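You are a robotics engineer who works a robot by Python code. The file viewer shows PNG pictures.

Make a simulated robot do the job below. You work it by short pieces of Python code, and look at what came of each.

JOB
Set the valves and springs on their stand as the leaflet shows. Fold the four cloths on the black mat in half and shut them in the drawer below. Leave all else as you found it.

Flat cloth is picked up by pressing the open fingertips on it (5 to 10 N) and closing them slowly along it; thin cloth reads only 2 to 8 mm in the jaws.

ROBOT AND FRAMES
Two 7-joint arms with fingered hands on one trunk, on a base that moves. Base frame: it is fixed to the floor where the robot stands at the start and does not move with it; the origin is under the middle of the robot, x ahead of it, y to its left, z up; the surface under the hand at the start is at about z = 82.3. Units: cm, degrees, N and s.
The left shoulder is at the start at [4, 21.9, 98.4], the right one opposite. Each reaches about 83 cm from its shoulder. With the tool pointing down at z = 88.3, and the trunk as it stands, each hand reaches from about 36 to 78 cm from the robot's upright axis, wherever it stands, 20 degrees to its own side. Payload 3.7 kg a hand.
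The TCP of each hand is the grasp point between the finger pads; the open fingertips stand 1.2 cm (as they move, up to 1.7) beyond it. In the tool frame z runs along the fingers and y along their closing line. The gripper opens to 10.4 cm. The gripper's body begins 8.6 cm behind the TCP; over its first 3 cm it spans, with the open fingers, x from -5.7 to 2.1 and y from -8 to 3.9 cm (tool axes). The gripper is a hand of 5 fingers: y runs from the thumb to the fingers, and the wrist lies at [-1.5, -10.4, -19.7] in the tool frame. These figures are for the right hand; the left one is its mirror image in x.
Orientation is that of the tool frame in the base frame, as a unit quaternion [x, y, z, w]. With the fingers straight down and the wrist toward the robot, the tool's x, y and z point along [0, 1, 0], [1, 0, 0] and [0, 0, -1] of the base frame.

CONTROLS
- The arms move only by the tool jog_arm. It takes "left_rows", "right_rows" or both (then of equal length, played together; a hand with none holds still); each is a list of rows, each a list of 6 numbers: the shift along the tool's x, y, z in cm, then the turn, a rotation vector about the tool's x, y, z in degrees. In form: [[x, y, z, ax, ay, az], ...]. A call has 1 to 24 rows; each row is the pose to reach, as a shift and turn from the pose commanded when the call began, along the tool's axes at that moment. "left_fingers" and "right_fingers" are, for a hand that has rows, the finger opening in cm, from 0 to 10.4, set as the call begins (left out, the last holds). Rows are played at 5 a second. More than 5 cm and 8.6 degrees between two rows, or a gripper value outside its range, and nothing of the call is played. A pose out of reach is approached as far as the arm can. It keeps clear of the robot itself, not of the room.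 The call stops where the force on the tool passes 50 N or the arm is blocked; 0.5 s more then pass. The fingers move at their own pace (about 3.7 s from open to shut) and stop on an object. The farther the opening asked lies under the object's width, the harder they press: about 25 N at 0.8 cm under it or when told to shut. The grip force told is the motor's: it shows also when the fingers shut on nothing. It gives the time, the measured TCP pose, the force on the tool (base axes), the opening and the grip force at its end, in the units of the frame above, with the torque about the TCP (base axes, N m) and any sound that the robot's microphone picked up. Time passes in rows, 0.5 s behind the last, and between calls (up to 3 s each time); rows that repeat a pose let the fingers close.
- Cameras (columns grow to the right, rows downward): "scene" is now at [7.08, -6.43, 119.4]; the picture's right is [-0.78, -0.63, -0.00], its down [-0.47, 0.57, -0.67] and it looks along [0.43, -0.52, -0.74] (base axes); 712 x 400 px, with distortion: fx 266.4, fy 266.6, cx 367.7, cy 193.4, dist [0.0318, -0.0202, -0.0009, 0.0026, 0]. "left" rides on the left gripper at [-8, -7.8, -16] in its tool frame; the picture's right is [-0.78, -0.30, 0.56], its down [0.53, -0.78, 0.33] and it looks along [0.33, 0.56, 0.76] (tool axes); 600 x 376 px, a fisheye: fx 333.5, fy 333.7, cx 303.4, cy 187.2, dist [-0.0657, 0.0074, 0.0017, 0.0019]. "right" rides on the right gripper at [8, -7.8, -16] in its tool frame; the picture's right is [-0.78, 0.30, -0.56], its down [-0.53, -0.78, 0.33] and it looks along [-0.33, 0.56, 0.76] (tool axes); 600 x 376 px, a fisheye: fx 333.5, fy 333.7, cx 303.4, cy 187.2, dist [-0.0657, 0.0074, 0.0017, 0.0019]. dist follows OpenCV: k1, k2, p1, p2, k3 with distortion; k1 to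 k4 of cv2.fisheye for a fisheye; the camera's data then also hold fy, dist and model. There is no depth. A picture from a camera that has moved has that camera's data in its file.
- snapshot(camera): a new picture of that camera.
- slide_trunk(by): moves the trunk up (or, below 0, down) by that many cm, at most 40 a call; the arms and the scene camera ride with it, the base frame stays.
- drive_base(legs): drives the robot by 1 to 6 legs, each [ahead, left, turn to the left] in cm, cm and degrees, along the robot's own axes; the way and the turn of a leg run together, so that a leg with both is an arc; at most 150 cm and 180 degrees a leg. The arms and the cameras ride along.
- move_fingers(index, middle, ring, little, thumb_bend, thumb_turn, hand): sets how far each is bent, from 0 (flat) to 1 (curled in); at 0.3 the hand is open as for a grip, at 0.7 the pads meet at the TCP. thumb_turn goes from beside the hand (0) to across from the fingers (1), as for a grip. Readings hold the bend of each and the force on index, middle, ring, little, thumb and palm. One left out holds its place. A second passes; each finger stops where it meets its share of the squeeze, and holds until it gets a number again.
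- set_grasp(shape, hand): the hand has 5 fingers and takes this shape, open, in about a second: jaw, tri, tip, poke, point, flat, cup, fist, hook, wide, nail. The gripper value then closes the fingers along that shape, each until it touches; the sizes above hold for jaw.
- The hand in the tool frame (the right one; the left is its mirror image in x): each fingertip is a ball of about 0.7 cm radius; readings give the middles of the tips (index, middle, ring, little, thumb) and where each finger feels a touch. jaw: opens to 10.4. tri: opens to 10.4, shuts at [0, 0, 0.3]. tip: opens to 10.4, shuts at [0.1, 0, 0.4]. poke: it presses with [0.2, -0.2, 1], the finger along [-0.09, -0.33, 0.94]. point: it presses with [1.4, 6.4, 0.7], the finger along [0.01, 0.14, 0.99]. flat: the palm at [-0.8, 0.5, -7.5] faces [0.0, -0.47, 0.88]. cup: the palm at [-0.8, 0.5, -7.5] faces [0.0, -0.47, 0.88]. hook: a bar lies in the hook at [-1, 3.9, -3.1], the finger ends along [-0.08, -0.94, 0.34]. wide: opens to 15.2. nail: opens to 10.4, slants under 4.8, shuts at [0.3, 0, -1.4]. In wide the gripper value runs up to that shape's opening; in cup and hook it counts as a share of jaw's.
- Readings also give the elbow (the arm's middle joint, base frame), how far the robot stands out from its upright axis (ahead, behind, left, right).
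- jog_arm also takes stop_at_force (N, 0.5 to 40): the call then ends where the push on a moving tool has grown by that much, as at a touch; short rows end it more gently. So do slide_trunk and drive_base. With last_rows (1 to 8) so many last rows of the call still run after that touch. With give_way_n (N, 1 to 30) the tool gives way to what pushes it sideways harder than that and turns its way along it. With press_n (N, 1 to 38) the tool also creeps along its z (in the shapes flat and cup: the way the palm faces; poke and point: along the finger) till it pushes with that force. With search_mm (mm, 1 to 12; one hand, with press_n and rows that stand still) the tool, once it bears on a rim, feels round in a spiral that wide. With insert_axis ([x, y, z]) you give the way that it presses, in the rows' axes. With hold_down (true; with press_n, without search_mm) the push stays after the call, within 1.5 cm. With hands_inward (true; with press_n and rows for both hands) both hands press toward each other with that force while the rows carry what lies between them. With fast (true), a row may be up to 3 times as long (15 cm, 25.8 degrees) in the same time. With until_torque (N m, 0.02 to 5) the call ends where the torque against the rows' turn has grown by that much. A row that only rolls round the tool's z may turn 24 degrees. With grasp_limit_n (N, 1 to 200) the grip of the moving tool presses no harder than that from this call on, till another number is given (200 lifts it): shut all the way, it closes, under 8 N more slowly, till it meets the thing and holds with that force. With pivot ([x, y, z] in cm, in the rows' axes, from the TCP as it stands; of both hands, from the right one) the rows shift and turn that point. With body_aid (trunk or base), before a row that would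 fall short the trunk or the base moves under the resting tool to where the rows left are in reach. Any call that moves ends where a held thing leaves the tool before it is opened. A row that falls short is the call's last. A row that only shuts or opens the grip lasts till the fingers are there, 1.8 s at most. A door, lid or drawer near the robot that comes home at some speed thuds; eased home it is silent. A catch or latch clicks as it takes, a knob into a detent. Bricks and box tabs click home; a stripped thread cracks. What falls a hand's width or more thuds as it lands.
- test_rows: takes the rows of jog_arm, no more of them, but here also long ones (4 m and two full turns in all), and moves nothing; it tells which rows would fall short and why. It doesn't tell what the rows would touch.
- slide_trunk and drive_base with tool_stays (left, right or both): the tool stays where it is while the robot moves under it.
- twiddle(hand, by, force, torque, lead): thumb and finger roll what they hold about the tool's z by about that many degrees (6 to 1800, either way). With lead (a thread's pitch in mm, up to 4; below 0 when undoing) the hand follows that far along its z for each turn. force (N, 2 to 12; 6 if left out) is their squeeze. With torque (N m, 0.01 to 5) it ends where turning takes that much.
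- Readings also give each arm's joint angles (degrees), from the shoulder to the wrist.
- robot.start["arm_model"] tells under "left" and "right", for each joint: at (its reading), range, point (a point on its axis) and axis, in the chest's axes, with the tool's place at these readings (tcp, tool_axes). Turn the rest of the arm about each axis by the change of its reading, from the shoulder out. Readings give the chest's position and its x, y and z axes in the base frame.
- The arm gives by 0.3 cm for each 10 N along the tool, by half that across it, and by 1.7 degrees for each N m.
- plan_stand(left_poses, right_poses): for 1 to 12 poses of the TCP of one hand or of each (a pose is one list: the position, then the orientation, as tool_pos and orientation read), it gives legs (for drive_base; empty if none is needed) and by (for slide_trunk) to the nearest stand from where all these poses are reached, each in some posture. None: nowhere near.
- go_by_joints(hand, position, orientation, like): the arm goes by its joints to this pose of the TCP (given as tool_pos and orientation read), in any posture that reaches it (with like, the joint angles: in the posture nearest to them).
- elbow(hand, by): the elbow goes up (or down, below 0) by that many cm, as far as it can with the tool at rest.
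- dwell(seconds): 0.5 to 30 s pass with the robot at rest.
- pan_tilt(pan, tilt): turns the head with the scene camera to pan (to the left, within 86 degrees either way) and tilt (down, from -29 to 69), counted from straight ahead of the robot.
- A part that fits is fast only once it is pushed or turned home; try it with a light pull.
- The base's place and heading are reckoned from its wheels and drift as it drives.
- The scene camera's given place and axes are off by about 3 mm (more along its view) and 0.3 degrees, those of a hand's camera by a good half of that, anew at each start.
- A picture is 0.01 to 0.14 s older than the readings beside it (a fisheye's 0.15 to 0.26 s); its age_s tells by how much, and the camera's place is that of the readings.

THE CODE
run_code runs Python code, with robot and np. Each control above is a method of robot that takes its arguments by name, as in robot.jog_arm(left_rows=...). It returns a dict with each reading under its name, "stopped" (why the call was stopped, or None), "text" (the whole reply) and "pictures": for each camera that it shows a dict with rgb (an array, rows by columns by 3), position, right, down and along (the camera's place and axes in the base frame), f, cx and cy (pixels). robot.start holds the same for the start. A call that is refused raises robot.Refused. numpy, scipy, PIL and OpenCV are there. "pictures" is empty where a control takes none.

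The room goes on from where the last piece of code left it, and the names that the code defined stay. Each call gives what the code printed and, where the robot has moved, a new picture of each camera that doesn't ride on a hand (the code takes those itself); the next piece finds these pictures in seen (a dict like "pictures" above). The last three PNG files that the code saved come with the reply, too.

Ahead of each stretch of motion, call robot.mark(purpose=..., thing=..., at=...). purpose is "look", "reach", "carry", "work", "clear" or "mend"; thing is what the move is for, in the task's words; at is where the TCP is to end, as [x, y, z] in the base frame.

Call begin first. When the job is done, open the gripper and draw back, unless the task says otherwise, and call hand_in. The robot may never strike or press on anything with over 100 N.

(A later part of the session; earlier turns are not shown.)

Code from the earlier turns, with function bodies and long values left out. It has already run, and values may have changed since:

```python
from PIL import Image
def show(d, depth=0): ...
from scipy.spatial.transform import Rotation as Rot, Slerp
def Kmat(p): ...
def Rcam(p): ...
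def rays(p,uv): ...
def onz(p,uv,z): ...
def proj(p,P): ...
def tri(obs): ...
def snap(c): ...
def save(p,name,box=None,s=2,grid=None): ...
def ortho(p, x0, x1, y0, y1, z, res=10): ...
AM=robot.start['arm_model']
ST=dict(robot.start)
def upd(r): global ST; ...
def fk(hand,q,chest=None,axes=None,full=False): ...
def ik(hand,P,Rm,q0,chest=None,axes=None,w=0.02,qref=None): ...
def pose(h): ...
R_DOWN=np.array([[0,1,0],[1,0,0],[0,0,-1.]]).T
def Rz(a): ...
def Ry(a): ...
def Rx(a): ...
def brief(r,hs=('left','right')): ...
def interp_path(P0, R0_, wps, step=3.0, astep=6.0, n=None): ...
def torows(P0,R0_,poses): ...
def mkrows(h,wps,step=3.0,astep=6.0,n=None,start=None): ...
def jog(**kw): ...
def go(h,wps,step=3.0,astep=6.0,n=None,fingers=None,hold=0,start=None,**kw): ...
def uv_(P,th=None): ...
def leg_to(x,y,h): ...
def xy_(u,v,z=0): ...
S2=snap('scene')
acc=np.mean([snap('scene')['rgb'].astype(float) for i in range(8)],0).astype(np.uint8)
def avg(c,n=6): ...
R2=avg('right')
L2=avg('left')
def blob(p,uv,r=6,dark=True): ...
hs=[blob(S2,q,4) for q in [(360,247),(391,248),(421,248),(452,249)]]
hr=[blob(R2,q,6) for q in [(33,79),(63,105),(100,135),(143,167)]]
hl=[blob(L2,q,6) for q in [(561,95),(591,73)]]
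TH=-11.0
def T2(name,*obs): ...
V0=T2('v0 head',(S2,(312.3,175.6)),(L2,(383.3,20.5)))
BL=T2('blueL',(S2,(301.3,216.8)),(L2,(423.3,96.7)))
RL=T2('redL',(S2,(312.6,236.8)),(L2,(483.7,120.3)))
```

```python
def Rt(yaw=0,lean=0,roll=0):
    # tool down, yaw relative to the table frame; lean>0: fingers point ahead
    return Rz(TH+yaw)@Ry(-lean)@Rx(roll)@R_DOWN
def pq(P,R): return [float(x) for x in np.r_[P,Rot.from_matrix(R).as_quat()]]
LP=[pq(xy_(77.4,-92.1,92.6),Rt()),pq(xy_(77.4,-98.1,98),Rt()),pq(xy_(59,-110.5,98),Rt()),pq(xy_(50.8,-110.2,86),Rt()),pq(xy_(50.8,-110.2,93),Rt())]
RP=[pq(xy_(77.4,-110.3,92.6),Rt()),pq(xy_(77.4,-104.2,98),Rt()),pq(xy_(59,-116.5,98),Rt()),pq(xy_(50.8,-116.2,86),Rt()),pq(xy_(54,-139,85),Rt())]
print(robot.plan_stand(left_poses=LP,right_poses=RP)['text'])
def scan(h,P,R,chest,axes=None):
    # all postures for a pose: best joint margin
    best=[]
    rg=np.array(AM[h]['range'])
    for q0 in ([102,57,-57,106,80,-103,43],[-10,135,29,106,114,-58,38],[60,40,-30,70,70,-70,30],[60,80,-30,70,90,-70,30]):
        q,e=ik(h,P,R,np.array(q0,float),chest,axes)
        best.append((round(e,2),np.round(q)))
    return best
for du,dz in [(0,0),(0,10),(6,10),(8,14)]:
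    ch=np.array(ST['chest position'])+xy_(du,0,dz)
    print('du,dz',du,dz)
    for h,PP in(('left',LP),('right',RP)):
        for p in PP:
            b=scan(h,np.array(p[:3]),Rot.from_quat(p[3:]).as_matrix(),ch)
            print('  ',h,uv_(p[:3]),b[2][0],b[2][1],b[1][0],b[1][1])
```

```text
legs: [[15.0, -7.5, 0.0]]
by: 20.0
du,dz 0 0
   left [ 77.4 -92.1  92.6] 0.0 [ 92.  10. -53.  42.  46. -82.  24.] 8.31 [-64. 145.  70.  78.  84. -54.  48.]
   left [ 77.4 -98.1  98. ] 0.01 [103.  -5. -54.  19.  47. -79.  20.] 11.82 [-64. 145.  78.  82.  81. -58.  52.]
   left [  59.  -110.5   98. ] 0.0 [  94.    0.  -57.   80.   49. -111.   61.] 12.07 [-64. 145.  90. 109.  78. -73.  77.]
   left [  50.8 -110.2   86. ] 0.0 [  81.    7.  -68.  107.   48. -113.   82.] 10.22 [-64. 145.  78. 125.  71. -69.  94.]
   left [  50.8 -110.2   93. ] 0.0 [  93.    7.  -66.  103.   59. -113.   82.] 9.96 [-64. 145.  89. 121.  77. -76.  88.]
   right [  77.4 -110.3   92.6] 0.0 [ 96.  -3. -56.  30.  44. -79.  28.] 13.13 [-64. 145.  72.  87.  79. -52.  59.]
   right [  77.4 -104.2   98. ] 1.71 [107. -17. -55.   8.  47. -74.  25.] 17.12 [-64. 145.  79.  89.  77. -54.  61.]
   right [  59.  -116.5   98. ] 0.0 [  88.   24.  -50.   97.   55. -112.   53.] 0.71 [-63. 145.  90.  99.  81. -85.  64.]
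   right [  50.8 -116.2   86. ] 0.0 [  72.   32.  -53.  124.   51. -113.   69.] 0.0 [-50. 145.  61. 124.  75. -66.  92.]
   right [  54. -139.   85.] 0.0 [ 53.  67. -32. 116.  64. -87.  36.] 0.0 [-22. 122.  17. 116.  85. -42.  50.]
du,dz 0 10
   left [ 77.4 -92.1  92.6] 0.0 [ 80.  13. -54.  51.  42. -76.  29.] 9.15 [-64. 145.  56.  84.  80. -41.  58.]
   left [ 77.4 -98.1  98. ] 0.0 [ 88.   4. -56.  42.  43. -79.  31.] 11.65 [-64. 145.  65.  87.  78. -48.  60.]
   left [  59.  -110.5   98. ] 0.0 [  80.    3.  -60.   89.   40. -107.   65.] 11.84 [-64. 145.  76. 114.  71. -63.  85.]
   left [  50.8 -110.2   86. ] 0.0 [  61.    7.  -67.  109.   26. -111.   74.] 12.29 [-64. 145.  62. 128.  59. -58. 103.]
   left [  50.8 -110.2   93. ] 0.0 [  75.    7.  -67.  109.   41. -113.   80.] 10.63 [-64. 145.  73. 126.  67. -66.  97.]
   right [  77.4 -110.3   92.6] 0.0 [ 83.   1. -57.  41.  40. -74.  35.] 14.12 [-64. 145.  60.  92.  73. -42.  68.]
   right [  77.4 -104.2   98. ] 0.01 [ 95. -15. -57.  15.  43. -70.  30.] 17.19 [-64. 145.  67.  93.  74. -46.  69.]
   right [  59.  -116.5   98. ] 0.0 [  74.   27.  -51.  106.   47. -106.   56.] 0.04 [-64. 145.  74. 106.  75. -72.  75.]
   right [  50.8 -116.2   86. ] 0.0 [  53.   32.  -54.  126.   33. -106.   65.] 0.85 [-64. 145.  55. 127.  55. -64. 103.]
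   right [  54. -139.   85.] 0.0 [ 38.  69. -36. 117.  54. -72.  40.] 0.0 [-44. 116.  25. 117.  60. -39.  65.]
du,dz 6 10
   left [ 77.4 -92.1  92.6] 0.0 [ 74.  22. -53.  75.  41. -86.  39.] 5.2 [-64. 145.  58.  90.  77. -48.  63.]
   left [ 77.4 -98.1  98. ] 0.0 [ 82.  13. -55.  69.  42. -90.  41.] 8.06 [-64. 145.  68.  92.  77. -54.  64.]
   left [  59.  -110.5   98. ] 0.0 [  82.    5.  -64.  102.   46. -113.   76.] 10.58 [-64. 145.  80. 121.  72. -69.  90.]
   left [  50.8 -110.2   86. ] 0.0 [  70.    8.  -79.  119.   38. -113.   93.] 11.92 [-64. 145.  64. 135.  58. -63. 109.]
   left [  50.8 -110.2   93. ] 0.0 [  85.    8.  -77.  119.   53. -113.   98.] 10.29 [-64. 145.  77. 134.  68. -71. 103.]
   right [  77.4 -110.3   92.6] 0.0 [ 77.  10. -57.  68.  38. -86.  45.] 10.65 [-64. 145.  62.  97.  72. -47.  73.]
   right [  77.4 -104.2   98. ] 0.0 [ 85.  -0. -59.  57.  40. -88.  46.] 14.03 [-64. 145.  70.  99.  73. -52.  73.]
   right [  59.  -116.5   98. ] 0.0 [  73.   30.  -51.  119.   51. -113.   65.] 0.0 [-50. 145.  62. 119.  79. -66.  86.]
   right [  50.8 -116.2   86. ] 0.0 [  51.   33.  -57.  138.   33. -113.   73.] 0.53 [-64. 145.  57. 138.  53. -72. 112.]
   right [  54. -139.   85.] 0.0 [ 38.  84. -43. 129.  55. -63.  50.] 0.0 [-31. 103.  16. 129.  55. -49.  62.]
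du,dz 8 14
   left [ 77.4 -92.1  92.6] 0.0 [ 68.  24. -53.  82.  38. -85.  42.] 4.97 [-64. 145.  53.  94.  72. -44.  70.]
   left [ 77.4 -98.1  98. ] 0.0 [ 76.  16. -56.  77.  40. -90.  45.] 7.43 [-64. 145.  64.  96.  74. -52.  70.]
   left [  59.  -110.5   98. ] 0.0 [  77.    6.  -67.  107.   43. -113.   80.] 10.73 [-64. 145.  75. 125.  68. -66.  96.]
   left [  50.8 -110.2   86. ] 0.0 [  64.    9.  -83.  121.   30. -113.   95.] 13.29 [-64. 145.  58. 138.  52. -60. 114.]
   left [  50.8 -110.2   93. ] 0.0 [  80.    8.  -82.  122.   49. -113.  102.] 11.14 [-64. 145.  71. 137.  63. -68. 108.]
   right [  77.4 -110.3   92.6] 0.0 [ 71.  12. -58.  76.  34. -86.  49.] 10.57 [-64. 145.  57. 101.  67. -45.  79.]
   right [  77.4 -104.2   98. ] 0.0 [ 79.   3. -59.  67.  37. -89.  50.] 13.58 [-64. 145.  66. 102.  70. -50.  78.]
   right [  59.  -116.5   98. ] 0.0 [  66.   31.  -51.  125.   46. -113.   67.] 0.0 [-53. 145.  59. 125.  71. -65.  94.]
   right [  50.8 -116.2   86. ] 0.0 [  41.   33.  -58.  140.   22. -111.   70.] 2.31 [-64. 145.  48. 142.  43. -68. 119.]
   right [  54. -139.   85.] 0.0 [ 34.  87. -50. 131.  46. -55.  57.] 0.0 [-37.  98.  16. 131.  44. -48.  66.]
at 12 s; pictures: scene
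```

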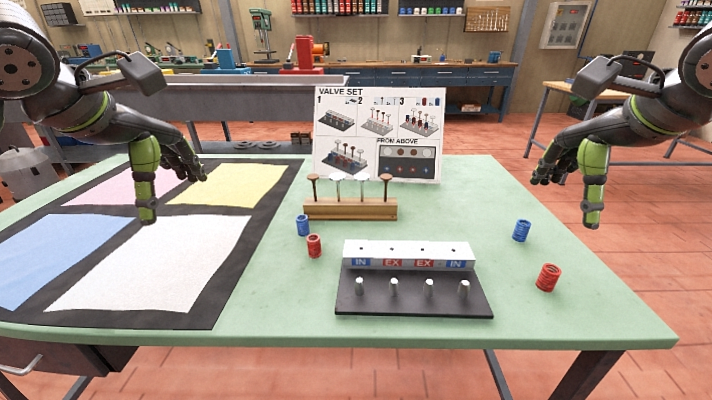

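```python
def ikm(h,P,R,chest=None,axes=None,q0=(65,40,-45,85,50,-75,40)):
    # IK that keeps away from joint limits
    from scipy.optimize import least_squares
    rg=np.array(AM[h]['range']); mid=rg.mean(1); half=(rg[:,1]-rg[:,0])/2
    def f(q):
        p,T=fk(h,q,chest,axes)
        return np.r_[p-P,np.degrees(Rot.from_matrix(T@R.T).as_rotvec())*0.5,0.1*((q-mid)/half)**3]
    s=least_squares(f,np.array(q0,float),bounds=(rg[:,0]+1,rg[:,1]-1))
    return s.x,np.linalg.norm(s.fun[:6]),np.min(np.minimum(s.x-rg[:,0],rg[:,1]-s.x))
for du,dz,yw in [(0,12,20),(0,12,35),(4,12,20),(4,12,35),(4,18,25)]:
    ch=np.array(ST['chest position'])+xy_(du,0,dz)
    print('du,dz,yw',du,dz,yw)
    for h,PP,sg in(('left',LP,-1),('right',RP,1)):
        for p in PP:
            q,e,m=ikm(h,np.array(p[:3]),Rt(sg*yw),ch)
            print('  ',h,uv_(p[:3]),np.round(q),round(e,2),round(m),uv_(fk(h,q,ch,full=True)[2][3]))
```

```text
du,dz,yw 0 12 20
   left [ 77.4 -92.1  92.6] [ 84.  18. -69.  47.  68. -63.   7.] 0.0 41 [ 41.39 -75.8  107.85]
   left [ 77.4 -98.1  98. ] [ 92.   9. -73.  41.  71. -66.  11.] 0.0 32 [ 42.31 -80.43 111.78]
   left [  59.  -110.5   98. ] [100.  15. -90.  92.  68. -73.  61.] 0.0 38 [ 41.37 -77.43 115.94]
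   left [  50.8 -110.2   86. ] [ 86.  18. -94. 111.  48. -77.  79.] 0.0 33 [ 41.42 -75.94 107.81]
   left [  50.8 -110.2   93. ] [ 99.  18. -95. 112.  61. -76.  79.] 0.0 32 [ 41.18 -75.96 114.98]
   right [  77.4 -110.3   92.6] [ 86.   6. -73.  40.  66. -62.  14.] 0.0 29 [  42.51 -129.25  108.95]
   right [  77.4 -104.2   98. ] [ 94.  -7. -74.  22.  71. -63.  10.] 0.0 16 [  41.88 -121.6   113.27]
   right [  59.  -116.5   98. ] [ 96.  41. -84. 106.  70. -72.  48.] 0.0 38 [  35.85 -146.99  113.4 ]
   right [  50.8 -116.2   86. ] [ 76.  47. -84. 125.  48. -73.  62.] 0.0 19 [  33.36 -149.37  105.02]
   right [  54. -139.   85.] [ 49.  75. -53. 111.  71. -54.  15.] 0.0 33 [  18.87 -157.92  105.08]
du,dz,yw 0 12 35
   left [ 77.4 -92.1  92.6] [ 84.  15. -64.  38.  77. -65. -17.] 0.0 36 [ 41.72 -77.16 107.98]
   left [ 77.4 -98.1  98. ] [ 91.   7. -67.  31.  79. -67. -14.] 0.0 29 [ 42.42 -81.79 111.87]
   left [  59.  -110.5   98. ] [ 96.  18. -84.  91.  72. -69.  42.] 0.0 41 [ 41.35 -75.96 113.71]
   left [  50.8 -110.2   86. ] [ 80.  22. -88. 111.  50. -71.  58.] 0.0 33 [ 40.41 -73.76 105.05]
   left [  50.8 -110.2   93. ] [ 93.  22. -89. 112.  62. -71.  60.] 0.0 32 [ 40.83 -73.73 111.98]
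   right [  77.4 -110.3   92.6] [ 86.   4. -68.  32.  76. -61. -11.] 0.0 27 [  42.55 -128.17  109.08]
   right [  77.4 -104.2   98. ] [ 95. -12. -65.   8.  78. -62. -18.] 0.32 6 [  41.25 -119.33  114.17]
   right [  59.  -116.5   98. ] [ 92.  43. -79. 103.  78. -68.  27.] 0.0 41 [  35.47 -147.66  111.61]
   right [  50.8 -116.2   86. ] [ 70.  49. -76. 122.  55. -66.  40.] 0.0 22 [  31.84 -150.42  103.46]
   right [  54. -139.   85.] [ 46.  73. -48. 105.  85. -55. -10.] 0.0 39 [  19.27 -157.63  104.18]
du,dz,yw 4 12 20
   left [ 77.4 -92.1  92.6] [ 83.  27. -73.  65.  67. -65.  18.] 0.0 50 [ 43.83 -71.34 107.48]
   left [ 77.4 -98.1  98. ] [ 91.  18. -77.  61.  70. -68.  23.] 0.0 41 [ 45.4  -75.56 111.54]
   left [  59.  -110.5   98. ] [103.  17. -92. 101.  69. -75.  69.] 0.0 40 [ 44.86 -76.57 117.43]
   left [  50.8 -110.2   86. ] [ 88.  17. -98. 119.  47. -80.  88.] 0.0 25 [ 45.61 -76.37 109.24]
   left [  50.8 -110.2   93. ] [103.  17. -97. 119.  61. -78.  88.] 0.0 25 [ 44.95 -76.36 116.79]
   right [  77.4 -110.3   92.6] [ 85.  15. -76.  60.  64. -65.  26.] 0.0 38 [  45.87 -134.02  108.35]
   right [  77.4 -104.2   98. ] [ 93.   5. -79.  51.  69. -67.  27.] 0.0 28 [  46.51 -128.37  112.54]
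   right [  59.  -116.5   98. ] [ 98.  44. -86. 115.  70. -74.  54.] 0.0 29 [  38.59 -148.41  114.13]
   right [  50.8 -116.2   86. ] [ 76.  49. -86. 133.  45. -76.  68.] 0.0 11 [  36.69 -150.13  105.41]
   right [  54. -139.   85.] [ 38.  82. -46. 119.  70. -51.  19.] 0.0 25 [  19.5  -158.88  106.87]
du,dz,yw 4 12 35
   left [ 77.4 -92.1  92.6] [ 82.  25. -68.  59.  77. -65.  -5.] 0.0 48 [ 43.97 -71.83 106.94]
   left [ 77.4 -98.1  98. ] [ 90.  18. -72.  55.  79. -67.   1.] 0.0 41 [ 45.49 -75.81 110.8 ]
   left [  59.  -110.5   98. ] [ 98.  20. -86. 101.  71. -70.  50.] 0.0 43 [ 44.88 -74.79 114.83]
   left [  50.8 -110.2   86. ] [ 82.  22. -91. 119.  48. -73.  67.] 0.0 25 [ 44.54 -73.67 106.  ]
   left [  50.8 -110.2   93. ] [ 96.  22. -91. 119.  61. -72.  68.] 0.0 25 [ 44.7  -73.68 113.44]
   right [  77.4 -110.3   92.6] [ 84.  15. -72.  55.  73. -63.   4.] 0.0 38 [  45.83 -133.97  107.75]
   right [  77.4 -104.2   98. ] [ 92.   5. -75.  46.  77. -65.   6.] 0.0 28 [  46.54 -128.48  111.93]
   right [  59.  -116.5   98. ] [ 93.  47. -80. 112.  77. -69.  33.] 0.0 32 [  38.03 -149.28  112.11]
   right [  50.8 -116.2   86. ] [ 70.  52. -78. 131.  52. -68.  46.] 0.0 13 [  34.72 -151.47  103.68]
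   right [  54. -139.   85.] [ 33.  80. -39. 113.  85. -52.  -8.] 0.0 31 [  19.77 -158.71  105.88]
du,dz,yw 4 18 25
   left [ 77.4 -92.1  92.6] [ 75.  26. -68.  63.  65. -60.  10.] 0.0 49 [ 43.28 -71.71 109.41]
   left [ 77.4 -98.1  98. ] [ 83.  19. -73.  61.  67. -64.  17.] 0.0 42 [ 45.17 -75.16 113.32]
   left [  59.  -110.5   98. ] [ 92.  18. -90. 103.  59. -72.  65.] 0.0 41 [ 45.46 -75.76 117.54]
   left [  50.8 -110.2   86. ] [ 71.  19. -93. 116.  35. -79.  75.] 0.0 28 [ 43.65 -75.13 106.42]
   left [  50.8 -110.2   93. ] [ 88.  19. -96. 119.  49. -78.  81.] 0.0 25 [ 45.36 -75.39 115.29]
   right [  77.4 -110.3   92.6] [ 77.  15. -73.  59.  61. -60.  19.] 0.0 38 [  45.34 -133.89  110.26]
   right [  77.4 -104.2   98. ] [ 86.   6. -77.  52.  66. -62.  22.] 0.0 29 [  46.49 -129.04  114.49]
   right [  59.  -116.5   98. ] [ 85.  46. -82. 116.  62. -70.  49.] 0.0 28 [  38.32 -148.98  114.92]
   right [  50.8 -116.2   86. ] [ 58.  49. -78. 129.  36. -71.  57.] 0.0 15 [  33.99 -150.21  104.92]
   right [  54. -139.   85.] [ 28.  78. -44. 114.  68. -44.  10.] 0.0 30 [  19.77 -158.41  110.21]
at 12 s; pictures: none, as the robot has not moved
```

```python
robot.mark(purpose='reach',thing='brown valve (left)',at=list(xy_(77.3,-92.1,92.6)))
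r=upd(robot.slide_trunk(by=12))
r=upd(robot.set_grasp(shape='tri',hand='left')); print(r['left_fingertips'],r['left_bend'])
L3=avg('left',3); S3=avg('scene',3)
r=go('left',[(xy_(76.5,-91.8,100),Rt(-20))],step=3.2,fingers=5.5)
print(r['left_fingertips'],r['left_bend'])
L4=avg('left',4); save(L3,'a.png'); save(L4,'b.png')
```

```text
[[-0.93, 5.77, 0.28], [0.8, 5.93, 0.46], [2.49, -0.74, -5.24], [3.55, -0.95, -5.71], [-0.07, -5.9, 0.26]] [0.31, 0.3, 0.94, 0.93, 0.3, 0.97]
t 17.6 stopped None
  left [57.5, -104.82, 99.98] [0.871, 0.491, -0.001, -0.001] F [0.0, 0.3, -0.3] T [-0.06, 0.0, 0.0] open 5.46 grip 0.0 ff [0.0, 0.1, 0.0, 0.1, 0.1, 0.0] q [90.1, 19.0, -66.0, 49.5, 69.0, -71.4, 7.7] elb [26.2, -81.9, 111.32]
  > left joints allow a turn about the tool's z of: [30.0, -70.0]
[[-0.92, 3.55, 0.36], [0.75, 3.56, 0.4], [2.46, -0.64, -5.51], [3.68, -0.78, -6.2], [-0.05, -3.53, 0.3]] [0.48, 0.49, 0.95, 0.96, 0.49, 1.0]
at 18 s; pictures: scene, a.png, b.png
```

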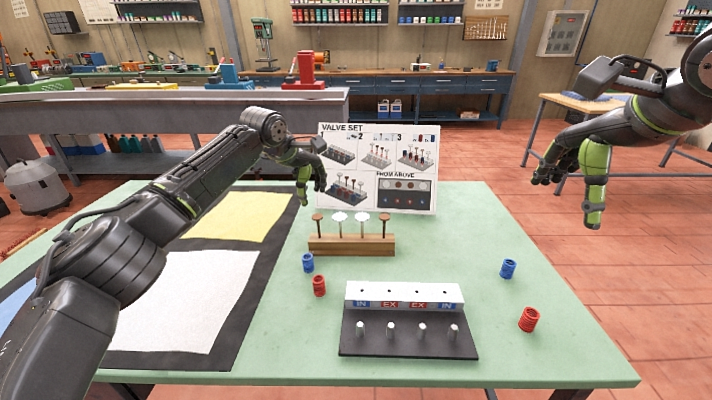

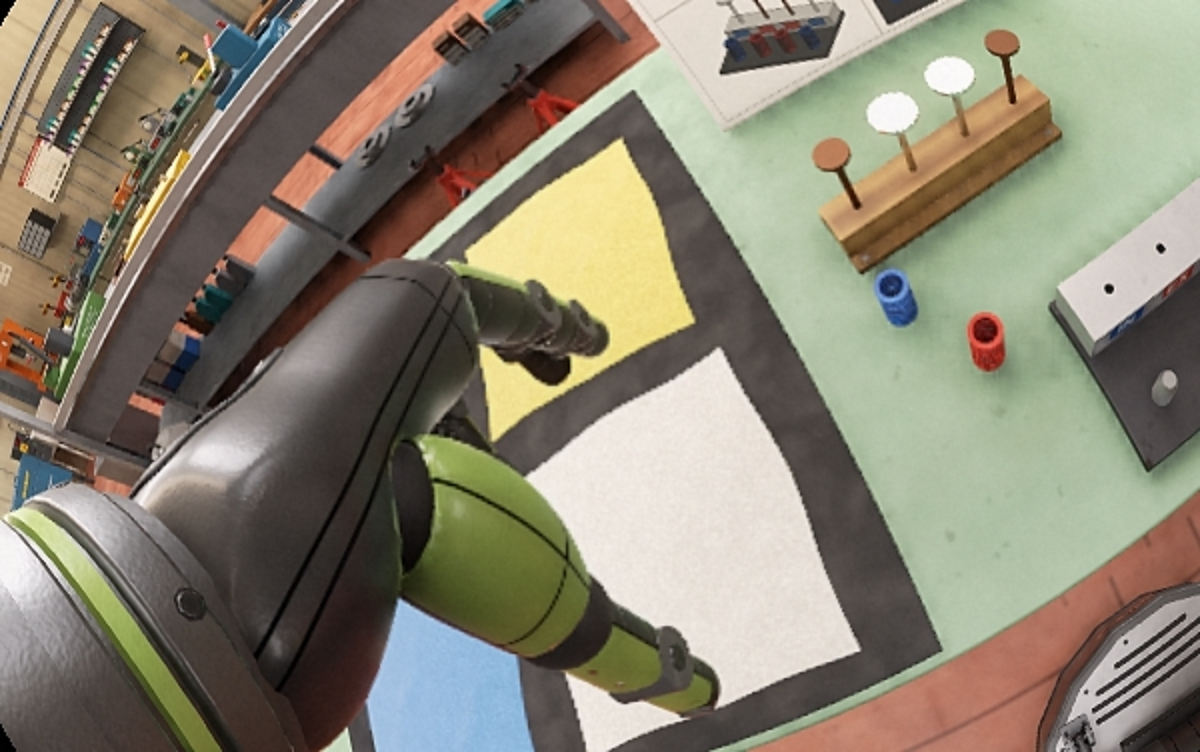

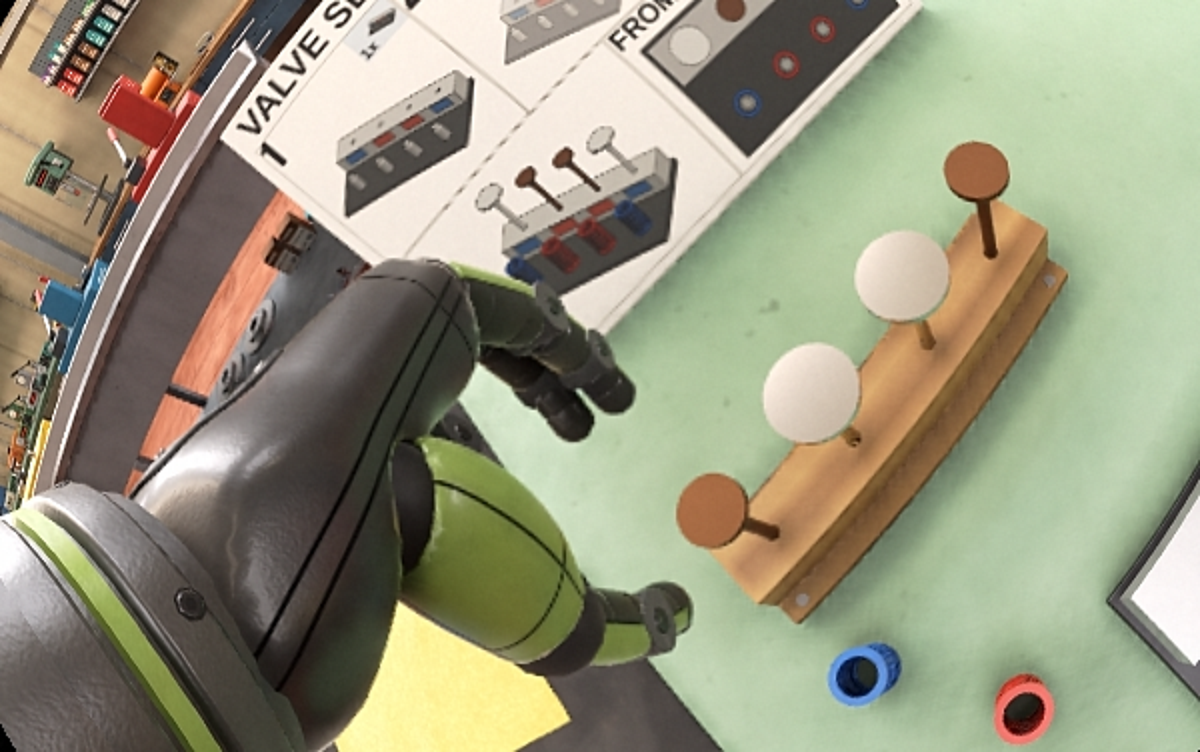

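```python
from scipy.optimize import least_squares
from scipy.ndimage import map_coordinates
def circ_pts(C,r,n=48,N=None):
    a=np.linspace(0,2*np.pi,n,endpoint=False)
    if N is None: e1,e2=np.array([1,0,0.]),np.array([0,1,0.])
    else:
        N=np.array(N,float)/np.linalg.norm(N); e1=np.cross([0,1,0],N); e1/=np.linalg.norm(e1); e2=np.cross(N,e1)
    return np.array(C)+r*(np.cos(a)[:,None]*e1+np.sin(a)[:,None]*e2)
def edge_pts(p,uvs,w=3.0,minc=12):
    # uvs: closed curve in px; finds the strongest colour edge along normals
    img=p['rgb'].astype(float); t=np.roll(uvs,-1,0)-np.roll(uvs,1,0); nrm=np.c_[t[:,1],-t[:,0]]; nrm/=np.linalg.norm(nrm,axis=1)[:,None]
    s=np.arange(-w-1,w+1.01,0.25); out=[]
    for q,nn in zip(uvs,nrm):
        xy=q+s[:,None]*nn
        if xy.min()<0 or xy[:,0].max()>img.shape[1]-1 or xy[:,1].max()>img.shape[0]-1: continue
        v=np.stack([map_coordinates(img[...,c],[xy[:,1],xy[:,0]],order=1) for c in range(3)],1)
        g=np.linalg.norm(v[4:]-v[:-4],axis=1); ss=s[2:-2]; k=np.argmax(g)
        if g[k]<minc or k<2 or k>len(g)-3: continue
        lo,hi=max(0,k-3),min(len(g),k+4); ww=np.clip(g[lo:hi]-0.6*g[k],0,None)
        out.append(q+nn*(ww*ss[lo:hi]).sum()/ww.sum())
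    return np.array(out)
def circle_on(p,uv,z,r,w=4,it=3):
    C=onz(p,uv,z)[0]
    for i in range(it):
        E=edge_pts(p,proj(p,circ_pts(C,r)),w if i==0 else 2.0)
        Q=onz(p,E,z)[:,:2]
        s=least_squares(lambda x:np.linalg.norm(Q-x[:2],axis=1)-x[2],[C[0],C[1],r],loss='cauchy',f_scale=0.03)
        C=np.array([s.x[0],s.x[1],z]); r=s.x[2]
    return C,r,E
def overlay(p,name,items,box=None,s=4):
    from PIL import ImageDraw
    im=Image.fromarray(p['rgb'])
    if box is None: box=(0,0,im.width,im.height)
    im=im.crop(box); im=im.resize((int(im.width*s),int(im.height*s)),Image.BICUBIC); d=ImageDraw.Draw(im)
    for uv,col in items:
        for u,v in np.array(uv).reshape(-1,2):
            x,y=(u-box[0]+.5)*s,(v-box[1]+.5)*s; d.ellipse([x-1.5,y-1.5,x+1.5,y+1.5],fill=col)
    im.save(name)
its=[]
VL=[]
for k,(a,b,r0) in enumerate([((416,77),(356,255),1.55),((446,56),(406,196),2.0),((474.5,37.5),(451,137),2.0),((501,21),(488,85),1.55)]):
    Ca,ra,Ea=circle_on(L3,a,92.8,r0,2.5); Cb,rb,Eb=circle_on(L4,b,92.8,r0)
    obs=[(L3,proj(L3,Ca)[0]),(L4,proj(L4,Cb)[0])]
    X,e=tri(obs); print(k,uv_(Ca),round(ra,2),uv_(Cb),round(rb,2),'tri',uv_(X),e); VL.append(X)
    its.append((Eb,(255,0,0)))
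    if k==0:
        Cc,rc,Ec=circle_on(L2,(383.3,20.5),92.8,r0,2.5); X,e=tri(obs+[(L2,proj(L2,Cc)[0])]); print(uv_(Cc),rc,uv_(X),e)
P,R=pose('left')
tips=P+np.array(ST['left_fingertips'])@R.T
its.append((proj(L4,tips),(0,255,255)))
overlay(L4,'a.png',its,(250,50,560,376),4)
```

```text
0 [ 77.07 -92.02  92.8 ] 1.6 [ 77.29 -92.12  92.8 ] 1.54 tri [ 77.46 -92.07  92.39] [array([-0.2, -0.1]), array([ 0.4, -0. ])]
[ 76.98 -92.01  92.8 ] 1.5899344216278404 [ 77.43 -92.08  92.44] [array([-0.2, -0.2]), array([0.5, 0. ]), array([-0.1,  0.1])]
1 [ 77.23 -98.    92.8 ] 2.03 [ 77.35 -98.07  92.8 ] 2.0 tri [ 77.49 -98.1   92.5 ] [array([-0., -0.]), array([ 0.1, -0. ])]
2 [  77.17 -103.94   92.8 ] 2.03 [  77.32 -104.06   92.8 ] 1.99 tri [  77.53 -104.17   92.37] [array([ 0.1, -0. ]), array([-0.2,  0.1])]
3 [  76.94 -109.79   92.8 ] 1.6 [  77.21 -109.94   92.8 ] 1.56 tri [  77.52 -110.27   92.14] [array([ 0.2, -0.2]), array([-0.2,  0.4])]
at 18 s; pictures: a.png
```

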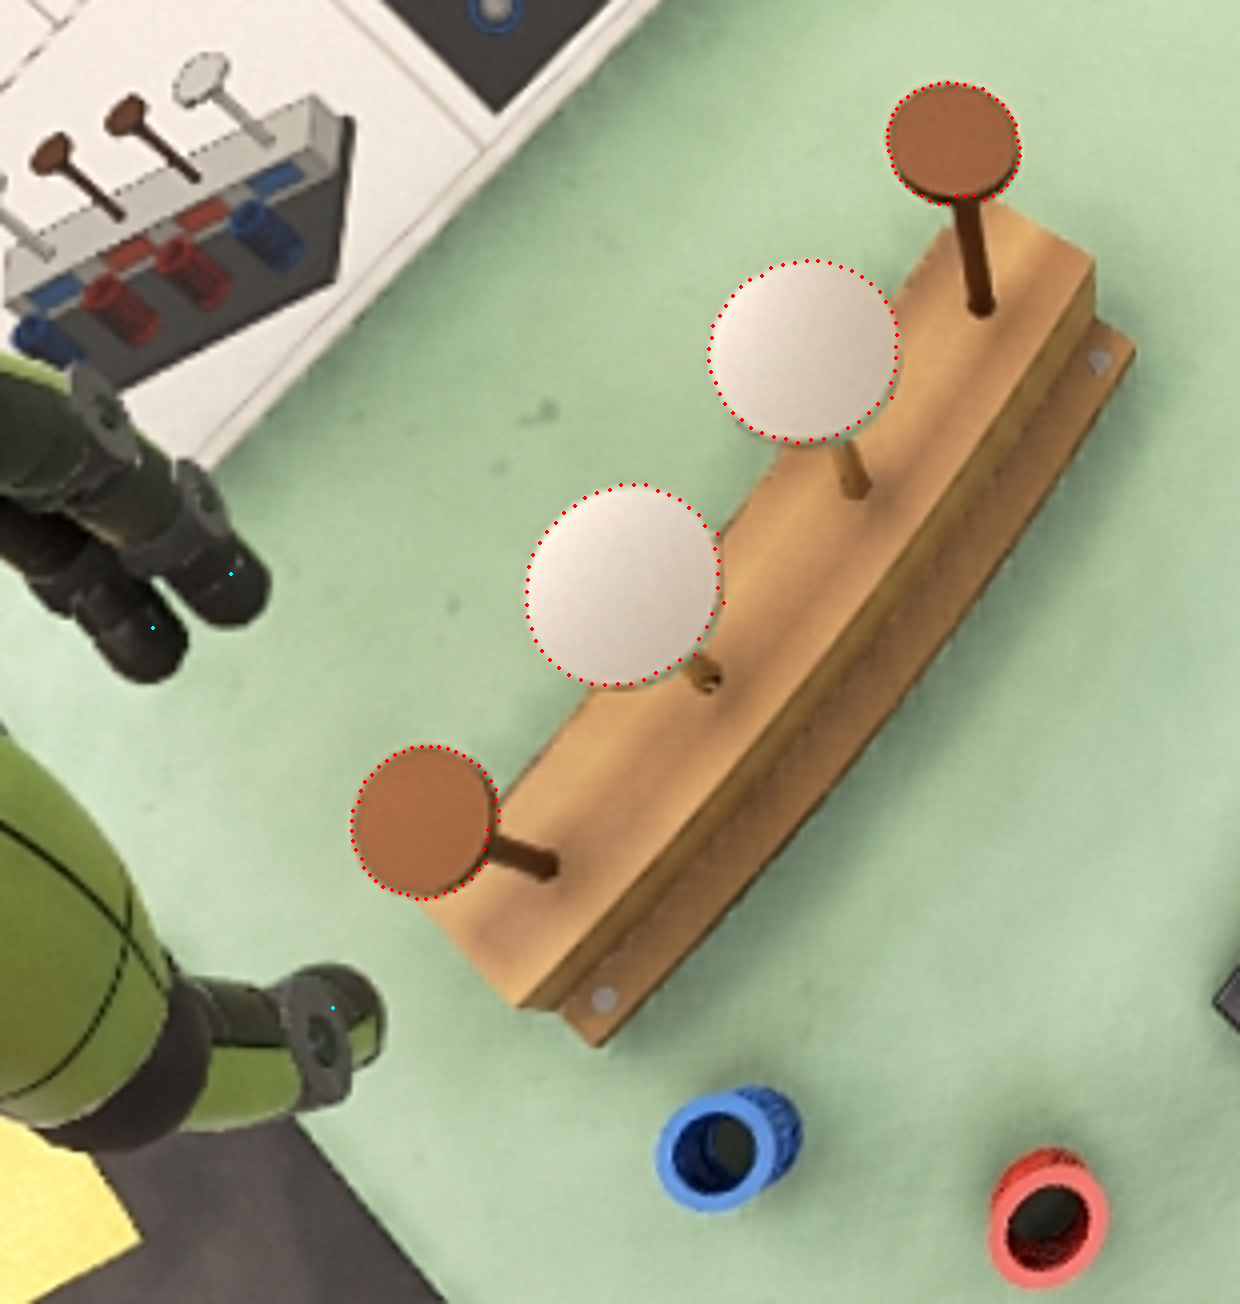

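```python
def tip_fit(p,P,R,tip,a0,a1,r=0.72):
    C=P+R@np.array(tip); d=C-p['position']; D=np.linalg.norm(d); d/=D
    e1=np.cross(p['down'],d); e1/=np.linalg.norm(e1); e2=np.cross(d,e1)
    off=np.zeros(2); 
    for it in range(4):
        a=np.radians(np.linspace(a0-8,a1+8,32))
        pts=C+np.outer(off[0]+r*np.cos(a),e1)+np.outer(off[1]+r*np.sin(a),e2)
        uv=proj(p,pts); E=edge_pts(p,uv,4 if it==0 else 2.5)[1:-1]
        rr=rays(p,E); Q=np.c_[rr@e1,rr@e2]/(rr@d)[:,None]*D
        s=least_squares(lambda x:np.r_[np.linalg.norm(Q-x[:2],axis=1)-x[2]],[*off,r],loss='cauchy',f_scale=0.02)
        off=s.x[:2]; r=s.x[2]
    return R.T@(off[0]*e1+off[1]*e2),r,E
its=[]
ft=ST['left_fingertips']
for i,(a0,a1) in [(0,(-30,130)),(1,(-20,140)),(4,(-120,40))]:
    o,rr,E=tip_fit(L4,P,R,ft[i],a0,a1); print(i,o,rr); its.append((E,(255,0,0)))
its.append((proj(L4,tips),(0,255,255)))
overlay(L4,'a.png',its,(250,160,370,340),8)
```

```text
0 [ 0.13 -0.13  0.03] 0.6840756990156236
1 [ 0.2  -0.14 -0.01] 0.7012622095019505
4 [ 0.18 -0.17 -0.05] 0.8603264751553639
at 18 s; pictures: a.png
```

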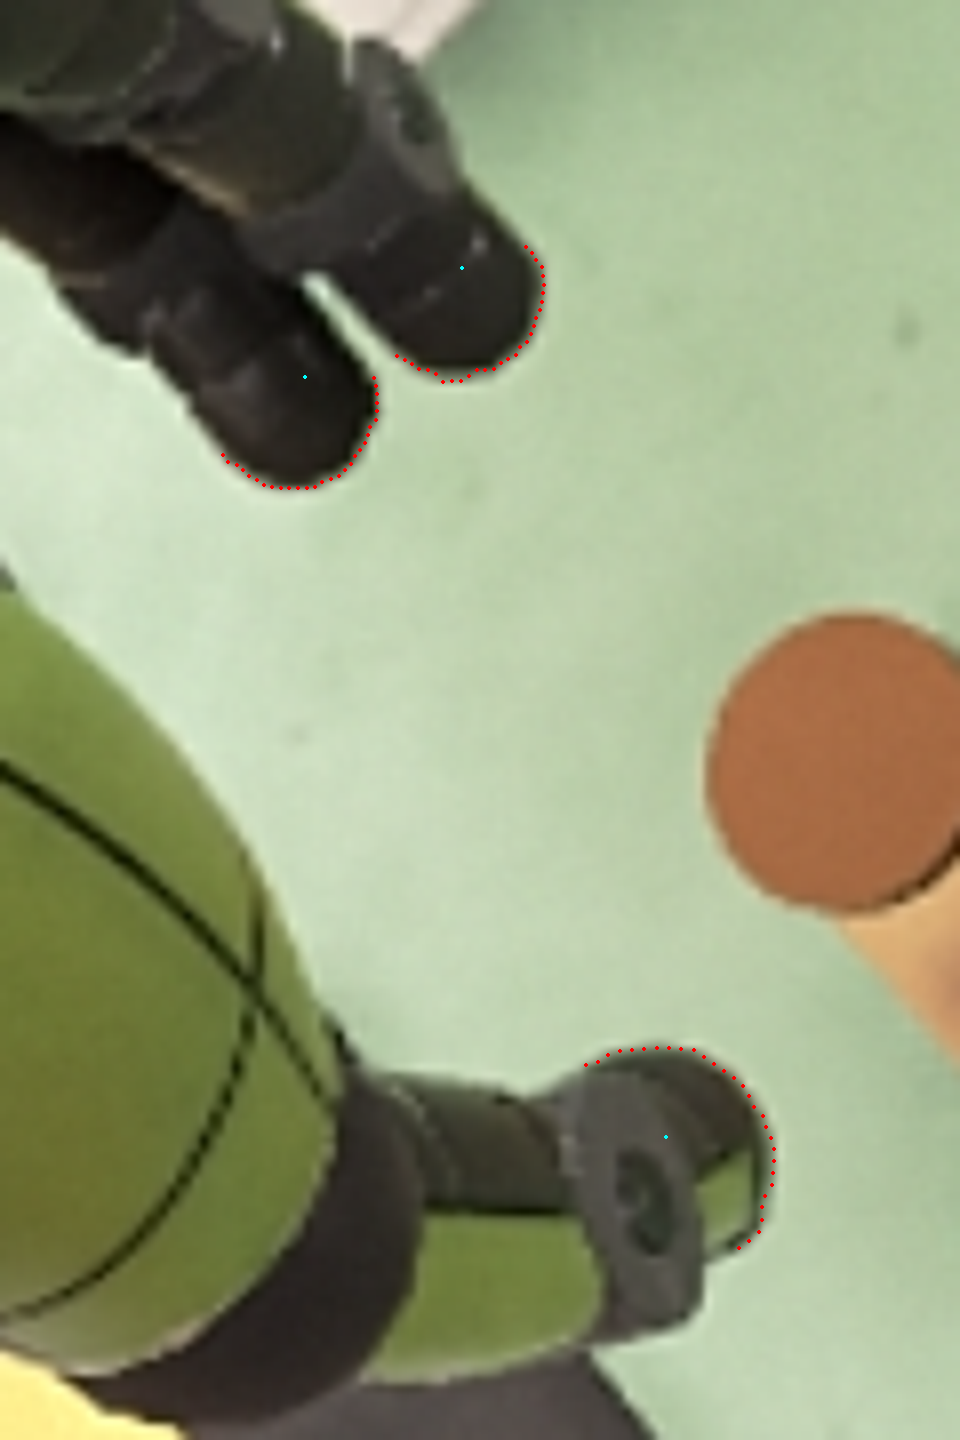

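```python
CAMOFF={'left':np.array([0.17,-0.15,0]),'right':np.zeros(3)}
def hcam(h,n=4):
    p=avg(h,n); P,R=pose(h); p['position']=np.array(p['position'])-R@CAMOFF[h]; p['P']=P; p['R']=R; return p
Rg=Rt(-20)
L4c=dict(L4); L4c['position']=L4['position']-R@CAMOFF['left']
C,rr,E=circle_on(L4c,(356,255),92.45,1.55); print(uv_(C),rr)
G=np.array([C[0],C[1],92.55])-Rg@np.array([-0.07,0.08,0])
robot.mark(purpose='reach',thing='brown valve (left)',at=list(G))
r=go('left',[(G+[0,0,3],Rg,2.5),(G,Rg,1.0)],fingers=4.6,stop_at_force=4)
L5=hcam('left')
C5,rr,E=circle_on(L5,proj(L5,C)[0],92.45,1.55); print(uv_(C5),rr, L5['R'].T@(C5-L5['P']))
print(tri([(L5,proj(L5,C5)[0]),(L4c,proj(L4c,C)[0])]))
print(r['left_fingertips'])
save(L5,'a.png',(200,100,500,376),4)
```

```text
[ 77.54 -92.26  92.45] 1.5658226660043955
t 21.0 stopped None
  left [58.53, -105.22, 92.51] [0.871, 0.491, -0.001, -0.001] F [0.1, 0.0, 0.0] T [-0.01, 0.0, 0.0] open 4.5 grip 0.2 ff [0.0, 0.0, 0.0, 0.0, 0.0, 0.0] q [84.1, 18.4, -69.0, 47.7, 68.4, -63.3, 7.2] elb [26.09, -82.29, 107.79]
  > left joints allow a turn about the tool's z of: [30.0, -70.0]
[ 77.43 -92.42  92.45] 1.560984487457304 [-0.32  0.01  0.06]
(array([  59.07, -105.28,   91.36]), [array([-0.1,  0.5]), array([ 0.1, -0.4])])
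[[-0.89, 2.99, 0.49], [0.86, 2.98, 0.43], [2.48, -0.72, -5.61], [3.65, -0.78, -6.09], [-0.07, -3.1, 0.35]]
at 21 s; pictures: scene, a.png
```

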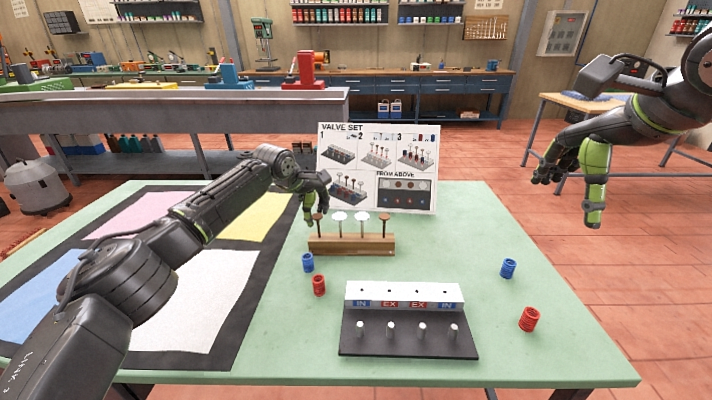

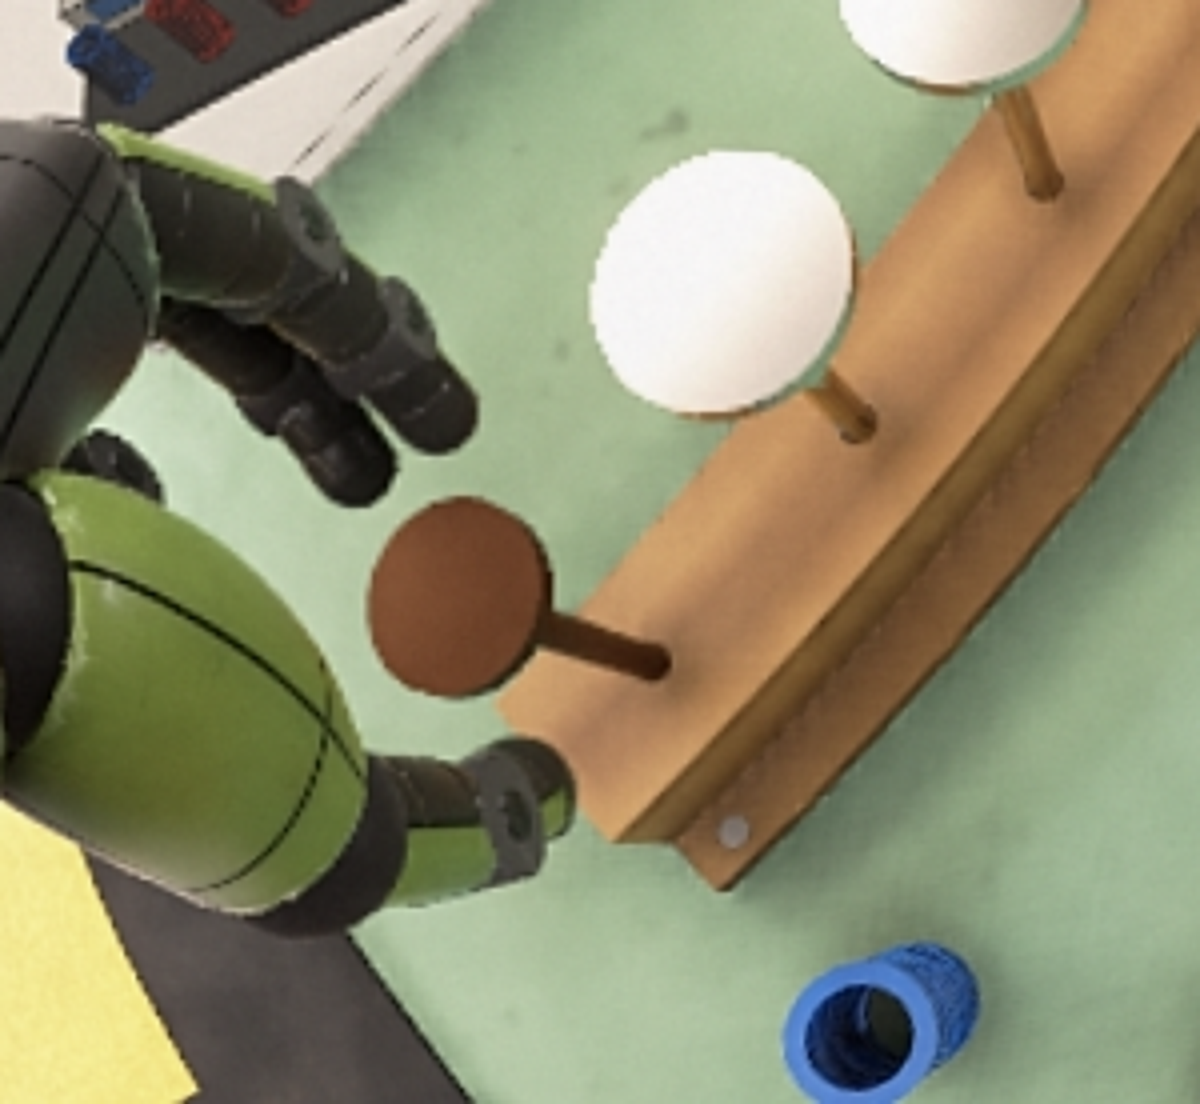

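```python
def cor(p,h,R):
    q=dict(p); q['position']=np.array(p['position'])-R@CAMOFF[h]; return q
L3c=cor(L3,'left',Rt(0)); 
res={}
for nm,p in [('L3',L3c),('L4',L4c),('L5',L5)]:
    out=[]
    for k in range(4):
        uv=proj(p,VL[k])[0]
        if uv[1]<5: continue
        C_,r_,E=circle_on(p,uv,92.45,[1.55,2,2,1.55][k],5 if nm!='L3' else 2.5); out.append(C_); res[nm,k]=(p,proj(p,C_)[0])
        print(nm,k,uv_(C_),round(r_,3))
    print(np.linalg.norm(np.diff(out,axis=0),axis=1))
for k in range(3):
    X,e=tri([res[n,k] for n in('L3','L4','L5')]); print(k,uv_(X),e,L5['R'].T@(X-L5['P']))
    X,e=tri([res[n,k] for n in('L4','L5')]); print(k,uv_(X),e)
sc=[blob(L4c,(401,299.5),5,False),blob(L5,(383.3,307.7),6,False)]
print(uv_(onz(L4c,sc[0],82.8)),uv_(onz(L5,sc[1],82.8)))
for i,(a0,a1) in [(0,(-30,130)),(1,(-20,140)),(4,(-120,40))]:
    o,rr,E=tip_fit(L5,L5['P'],L5['R'],ST['left_fingertips'][i],a0,a1); print(i,o,rr)
print(L5['R'].T@(L5['position']-L5['P']), R.T@(L4c['position']-P), L5['R'].T@Rcam(L5), R.T@Rcam(L4c))
```

```text
L3 0 [ 77.52 -92.25  92.45] 1.61
L3 1 [ 77.68 -98.29  92.45] 2.052
L3 2 [  77.62 -104.28   92.45] 2.05
L3 3 [  77.39 -110.19   92.45] 1.611
[6.04 6.   5.91]
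L4 0 [ 77.54 -92.26  92.45] 1.566
L4 1 [ 77.6  -98.3   92.45] 2.028
L4 2 [  77.57 -104.38   92.45] 2.025
L4 3 [  77.46 -110.35   92.45] 1.587
[6.04 6.07 5.97]
L5 0 [ 77.43 -92.42  92.45] 1.561
L5 1 [ 77.5  -98.38  92.45] 2.02
L5 2 [  77.45 -104.37   92.45] 2.012
L5 3 [  77.3  -110.25   92.45] 1.582
[5.96 5.99 5.88]
0 [ 77.62 -92.28  92.25] [array([0.2, 0.3]), array([ 0.6, -0.5]), array([-1.5,  0.2])] [-0.12  0.14  0.26]
0 [ 78.07 -92.07  91.37] [array([ 0.1, -0.4]), array([-0.1,  0.5])]
1 [ 77.58 -98.32  92.47] [array([0.5, 0.2]), array([ 0.2, -0. ]), array([-1.8, -0. ])] [-5.8   2.18  0.03]
1 [ 77.92 -98.39  91.78] [array([ 0.4, -0.4]), array([-0.5,  0.5])]
2 [  77.48 -104.3    92.55] [array([ 0.5, -0. ]), array([0.1, 0.6]), array([-1.4, -0.3])] [-11.45   4.16  -0.04]
2 [  77.76 -104.55   91.99] [array([ 0.4, -0.1]), array([-0.5,  0.1])]
[[ 74.53 -90.39  82.8 ]] [[ 74.46 -90.55  82.8 ]]
0 [-0.02  0.13 -0.08] 0.6718465377988564
1 [-0.1   0.14 -0.03] 0.6835073789681471
4 [ 0.06  0.01 -0.04] 0.8697147073665391
[ -8.24  -7.69 -15.99] [ -8.23  -7.73 -15.97] [[-0.77  0.53  0.34]
 [-0.29 -0.78  0.56]
 [ 0.56  0.33  0.76]] [[-0.77  0.54  0.34]
 [-0.29 -0.78  0.56]
 [ 0.56  0.33  0.76]]
at 21 s; pictures: none, as the robot has not moved
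```

```python
CAMOFF['left']=np.array([0.16,-0.10,0])
robot.mark(purpose='reach',thing='brown valve (left)',at=list(pose('left')[0]+Rg@np.array([-0.2,-0.1,0])))
r=jog(left_rows=[[-0.2,-0.1,0,0,0,0]]*6,left_fingers=0,grasp_limit_n=10)
print(r['text'])
L6=hcam('left'); save(L6,'a.png',(200,100,500,376),4)
```

```text
t 22.7 stopped None
  left [58.31, -105.39, 92.49] [0.871, 0.491, 0.0, 0.0] F [0.0, 0.0, -0.2] T [0.0, -0.01, 0.01] open 1.59 grip 4.6 ff [2.1, 0.4, 0.0, 0.0, 1.9, 0.1] q [83.9, 18.7, -69.0, 48.7, 68.1, -63.5, 7.9] elb [26.11, -82.11, 107.8]
  > left_mean force: [-0.06, 0.09, -0.09]
  > left_touch: [[-0.75, 1.72, -1.08], [0.52, 0.73, -0.18], -, -, [-0.06, -1.07, -1.21]]
  > right_mean force: [0.02, 0.03, 0.04]
  > left joints allow a turn about the tool's z of: [30.0, -70.0]
clock: 22.7
left_tool_pos: [58.31, -105.39, 92.49]
left_orientation: [0.871, 0.491, 0.0, 0.0]
left_ft_force: [0.0, 0.0, -0.2]
left_mean force: [-0.06, 0.09, -0.09]
left_torque: [0.0, -0.01, 0.01]
left_opening: 1.59
left_grip_force: 4.6
left_shape: tri
left_bend: [0.66, 0.69, 0.99, 1.0, 0.64, 1.0]
left_finger forces: [2.1, 0.4, 0.0, 0.0, 1.9, 0.1]
left_fingertips: [[-0.8, 1.33, 0.29], [0.84, 0.95, 0.27], [2.35, -0.73, -6.14], [3.64, -0.76, -6.72], [-0.03, -1.1, 0.07]]
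left_touch: [[-0.75, 1.72, -1.08], [0.52, 0.73, -0.18], -, -, [-0.06, -1.07, -1.21]]
left_joint angles: [83.9, 18.7, -69.0, 48.7, 68.1, -63.5, 7.9]
left_elbow: [26.11, -82.11, 107.8]
right_tool_pos: [26.27, -141.55, 114.06]
right_orientation: [0.772, 0.636, 0.001, 0.001]
right_ft_force: [0.1, -0.1, 0.0]
right_mean force: [0.02, 0.03, 0.04]
right_torque: [0.02, 0.01, 0.01]
right_opening: 10.38
right_grip_force: 0.2
right_shape: jaw
right_bend: [0.3, 0.3, 0.3, 0.3, 0.3, 0.97]
right_finger forces: [0.0, 0.0, 0.0, 0.0, 0.0, 0.1]
right_fingertips: [[0.61, 5.8, 0.34], [-1.07, 5.91, 0.37], [-2.84, 5.87, 0.01], [-4.32, 5.67, -1.89], [0.05, -5.86, 0.19]]
right_joint angles: [-9.6, 134.9, 29.0, 106.2, 114.2, -58.5, 38.2]
right_elbow: [-12.5, -149.99, 132.8]
left joints allow a turn about the tool's z of: [30.0, -70.0]
trunk travel left (down, up): [-34.1, 13.0]
robot x, y, heading: [-13.97, -105.55, -11.0]
stands out: [76.0, 38.0, 38.0, 52.0]
chest position: [-13.37, -105.45, 110.21]
chest axes: [[0.9819, -0.1895, -0.0023], [0.1895, 0.9819, 0.0007], [0.0021, -0.0011, 1.0]]
head pan, tilt: [0.0, 29.9]
at 23 s; pictures: scene, a.png
```

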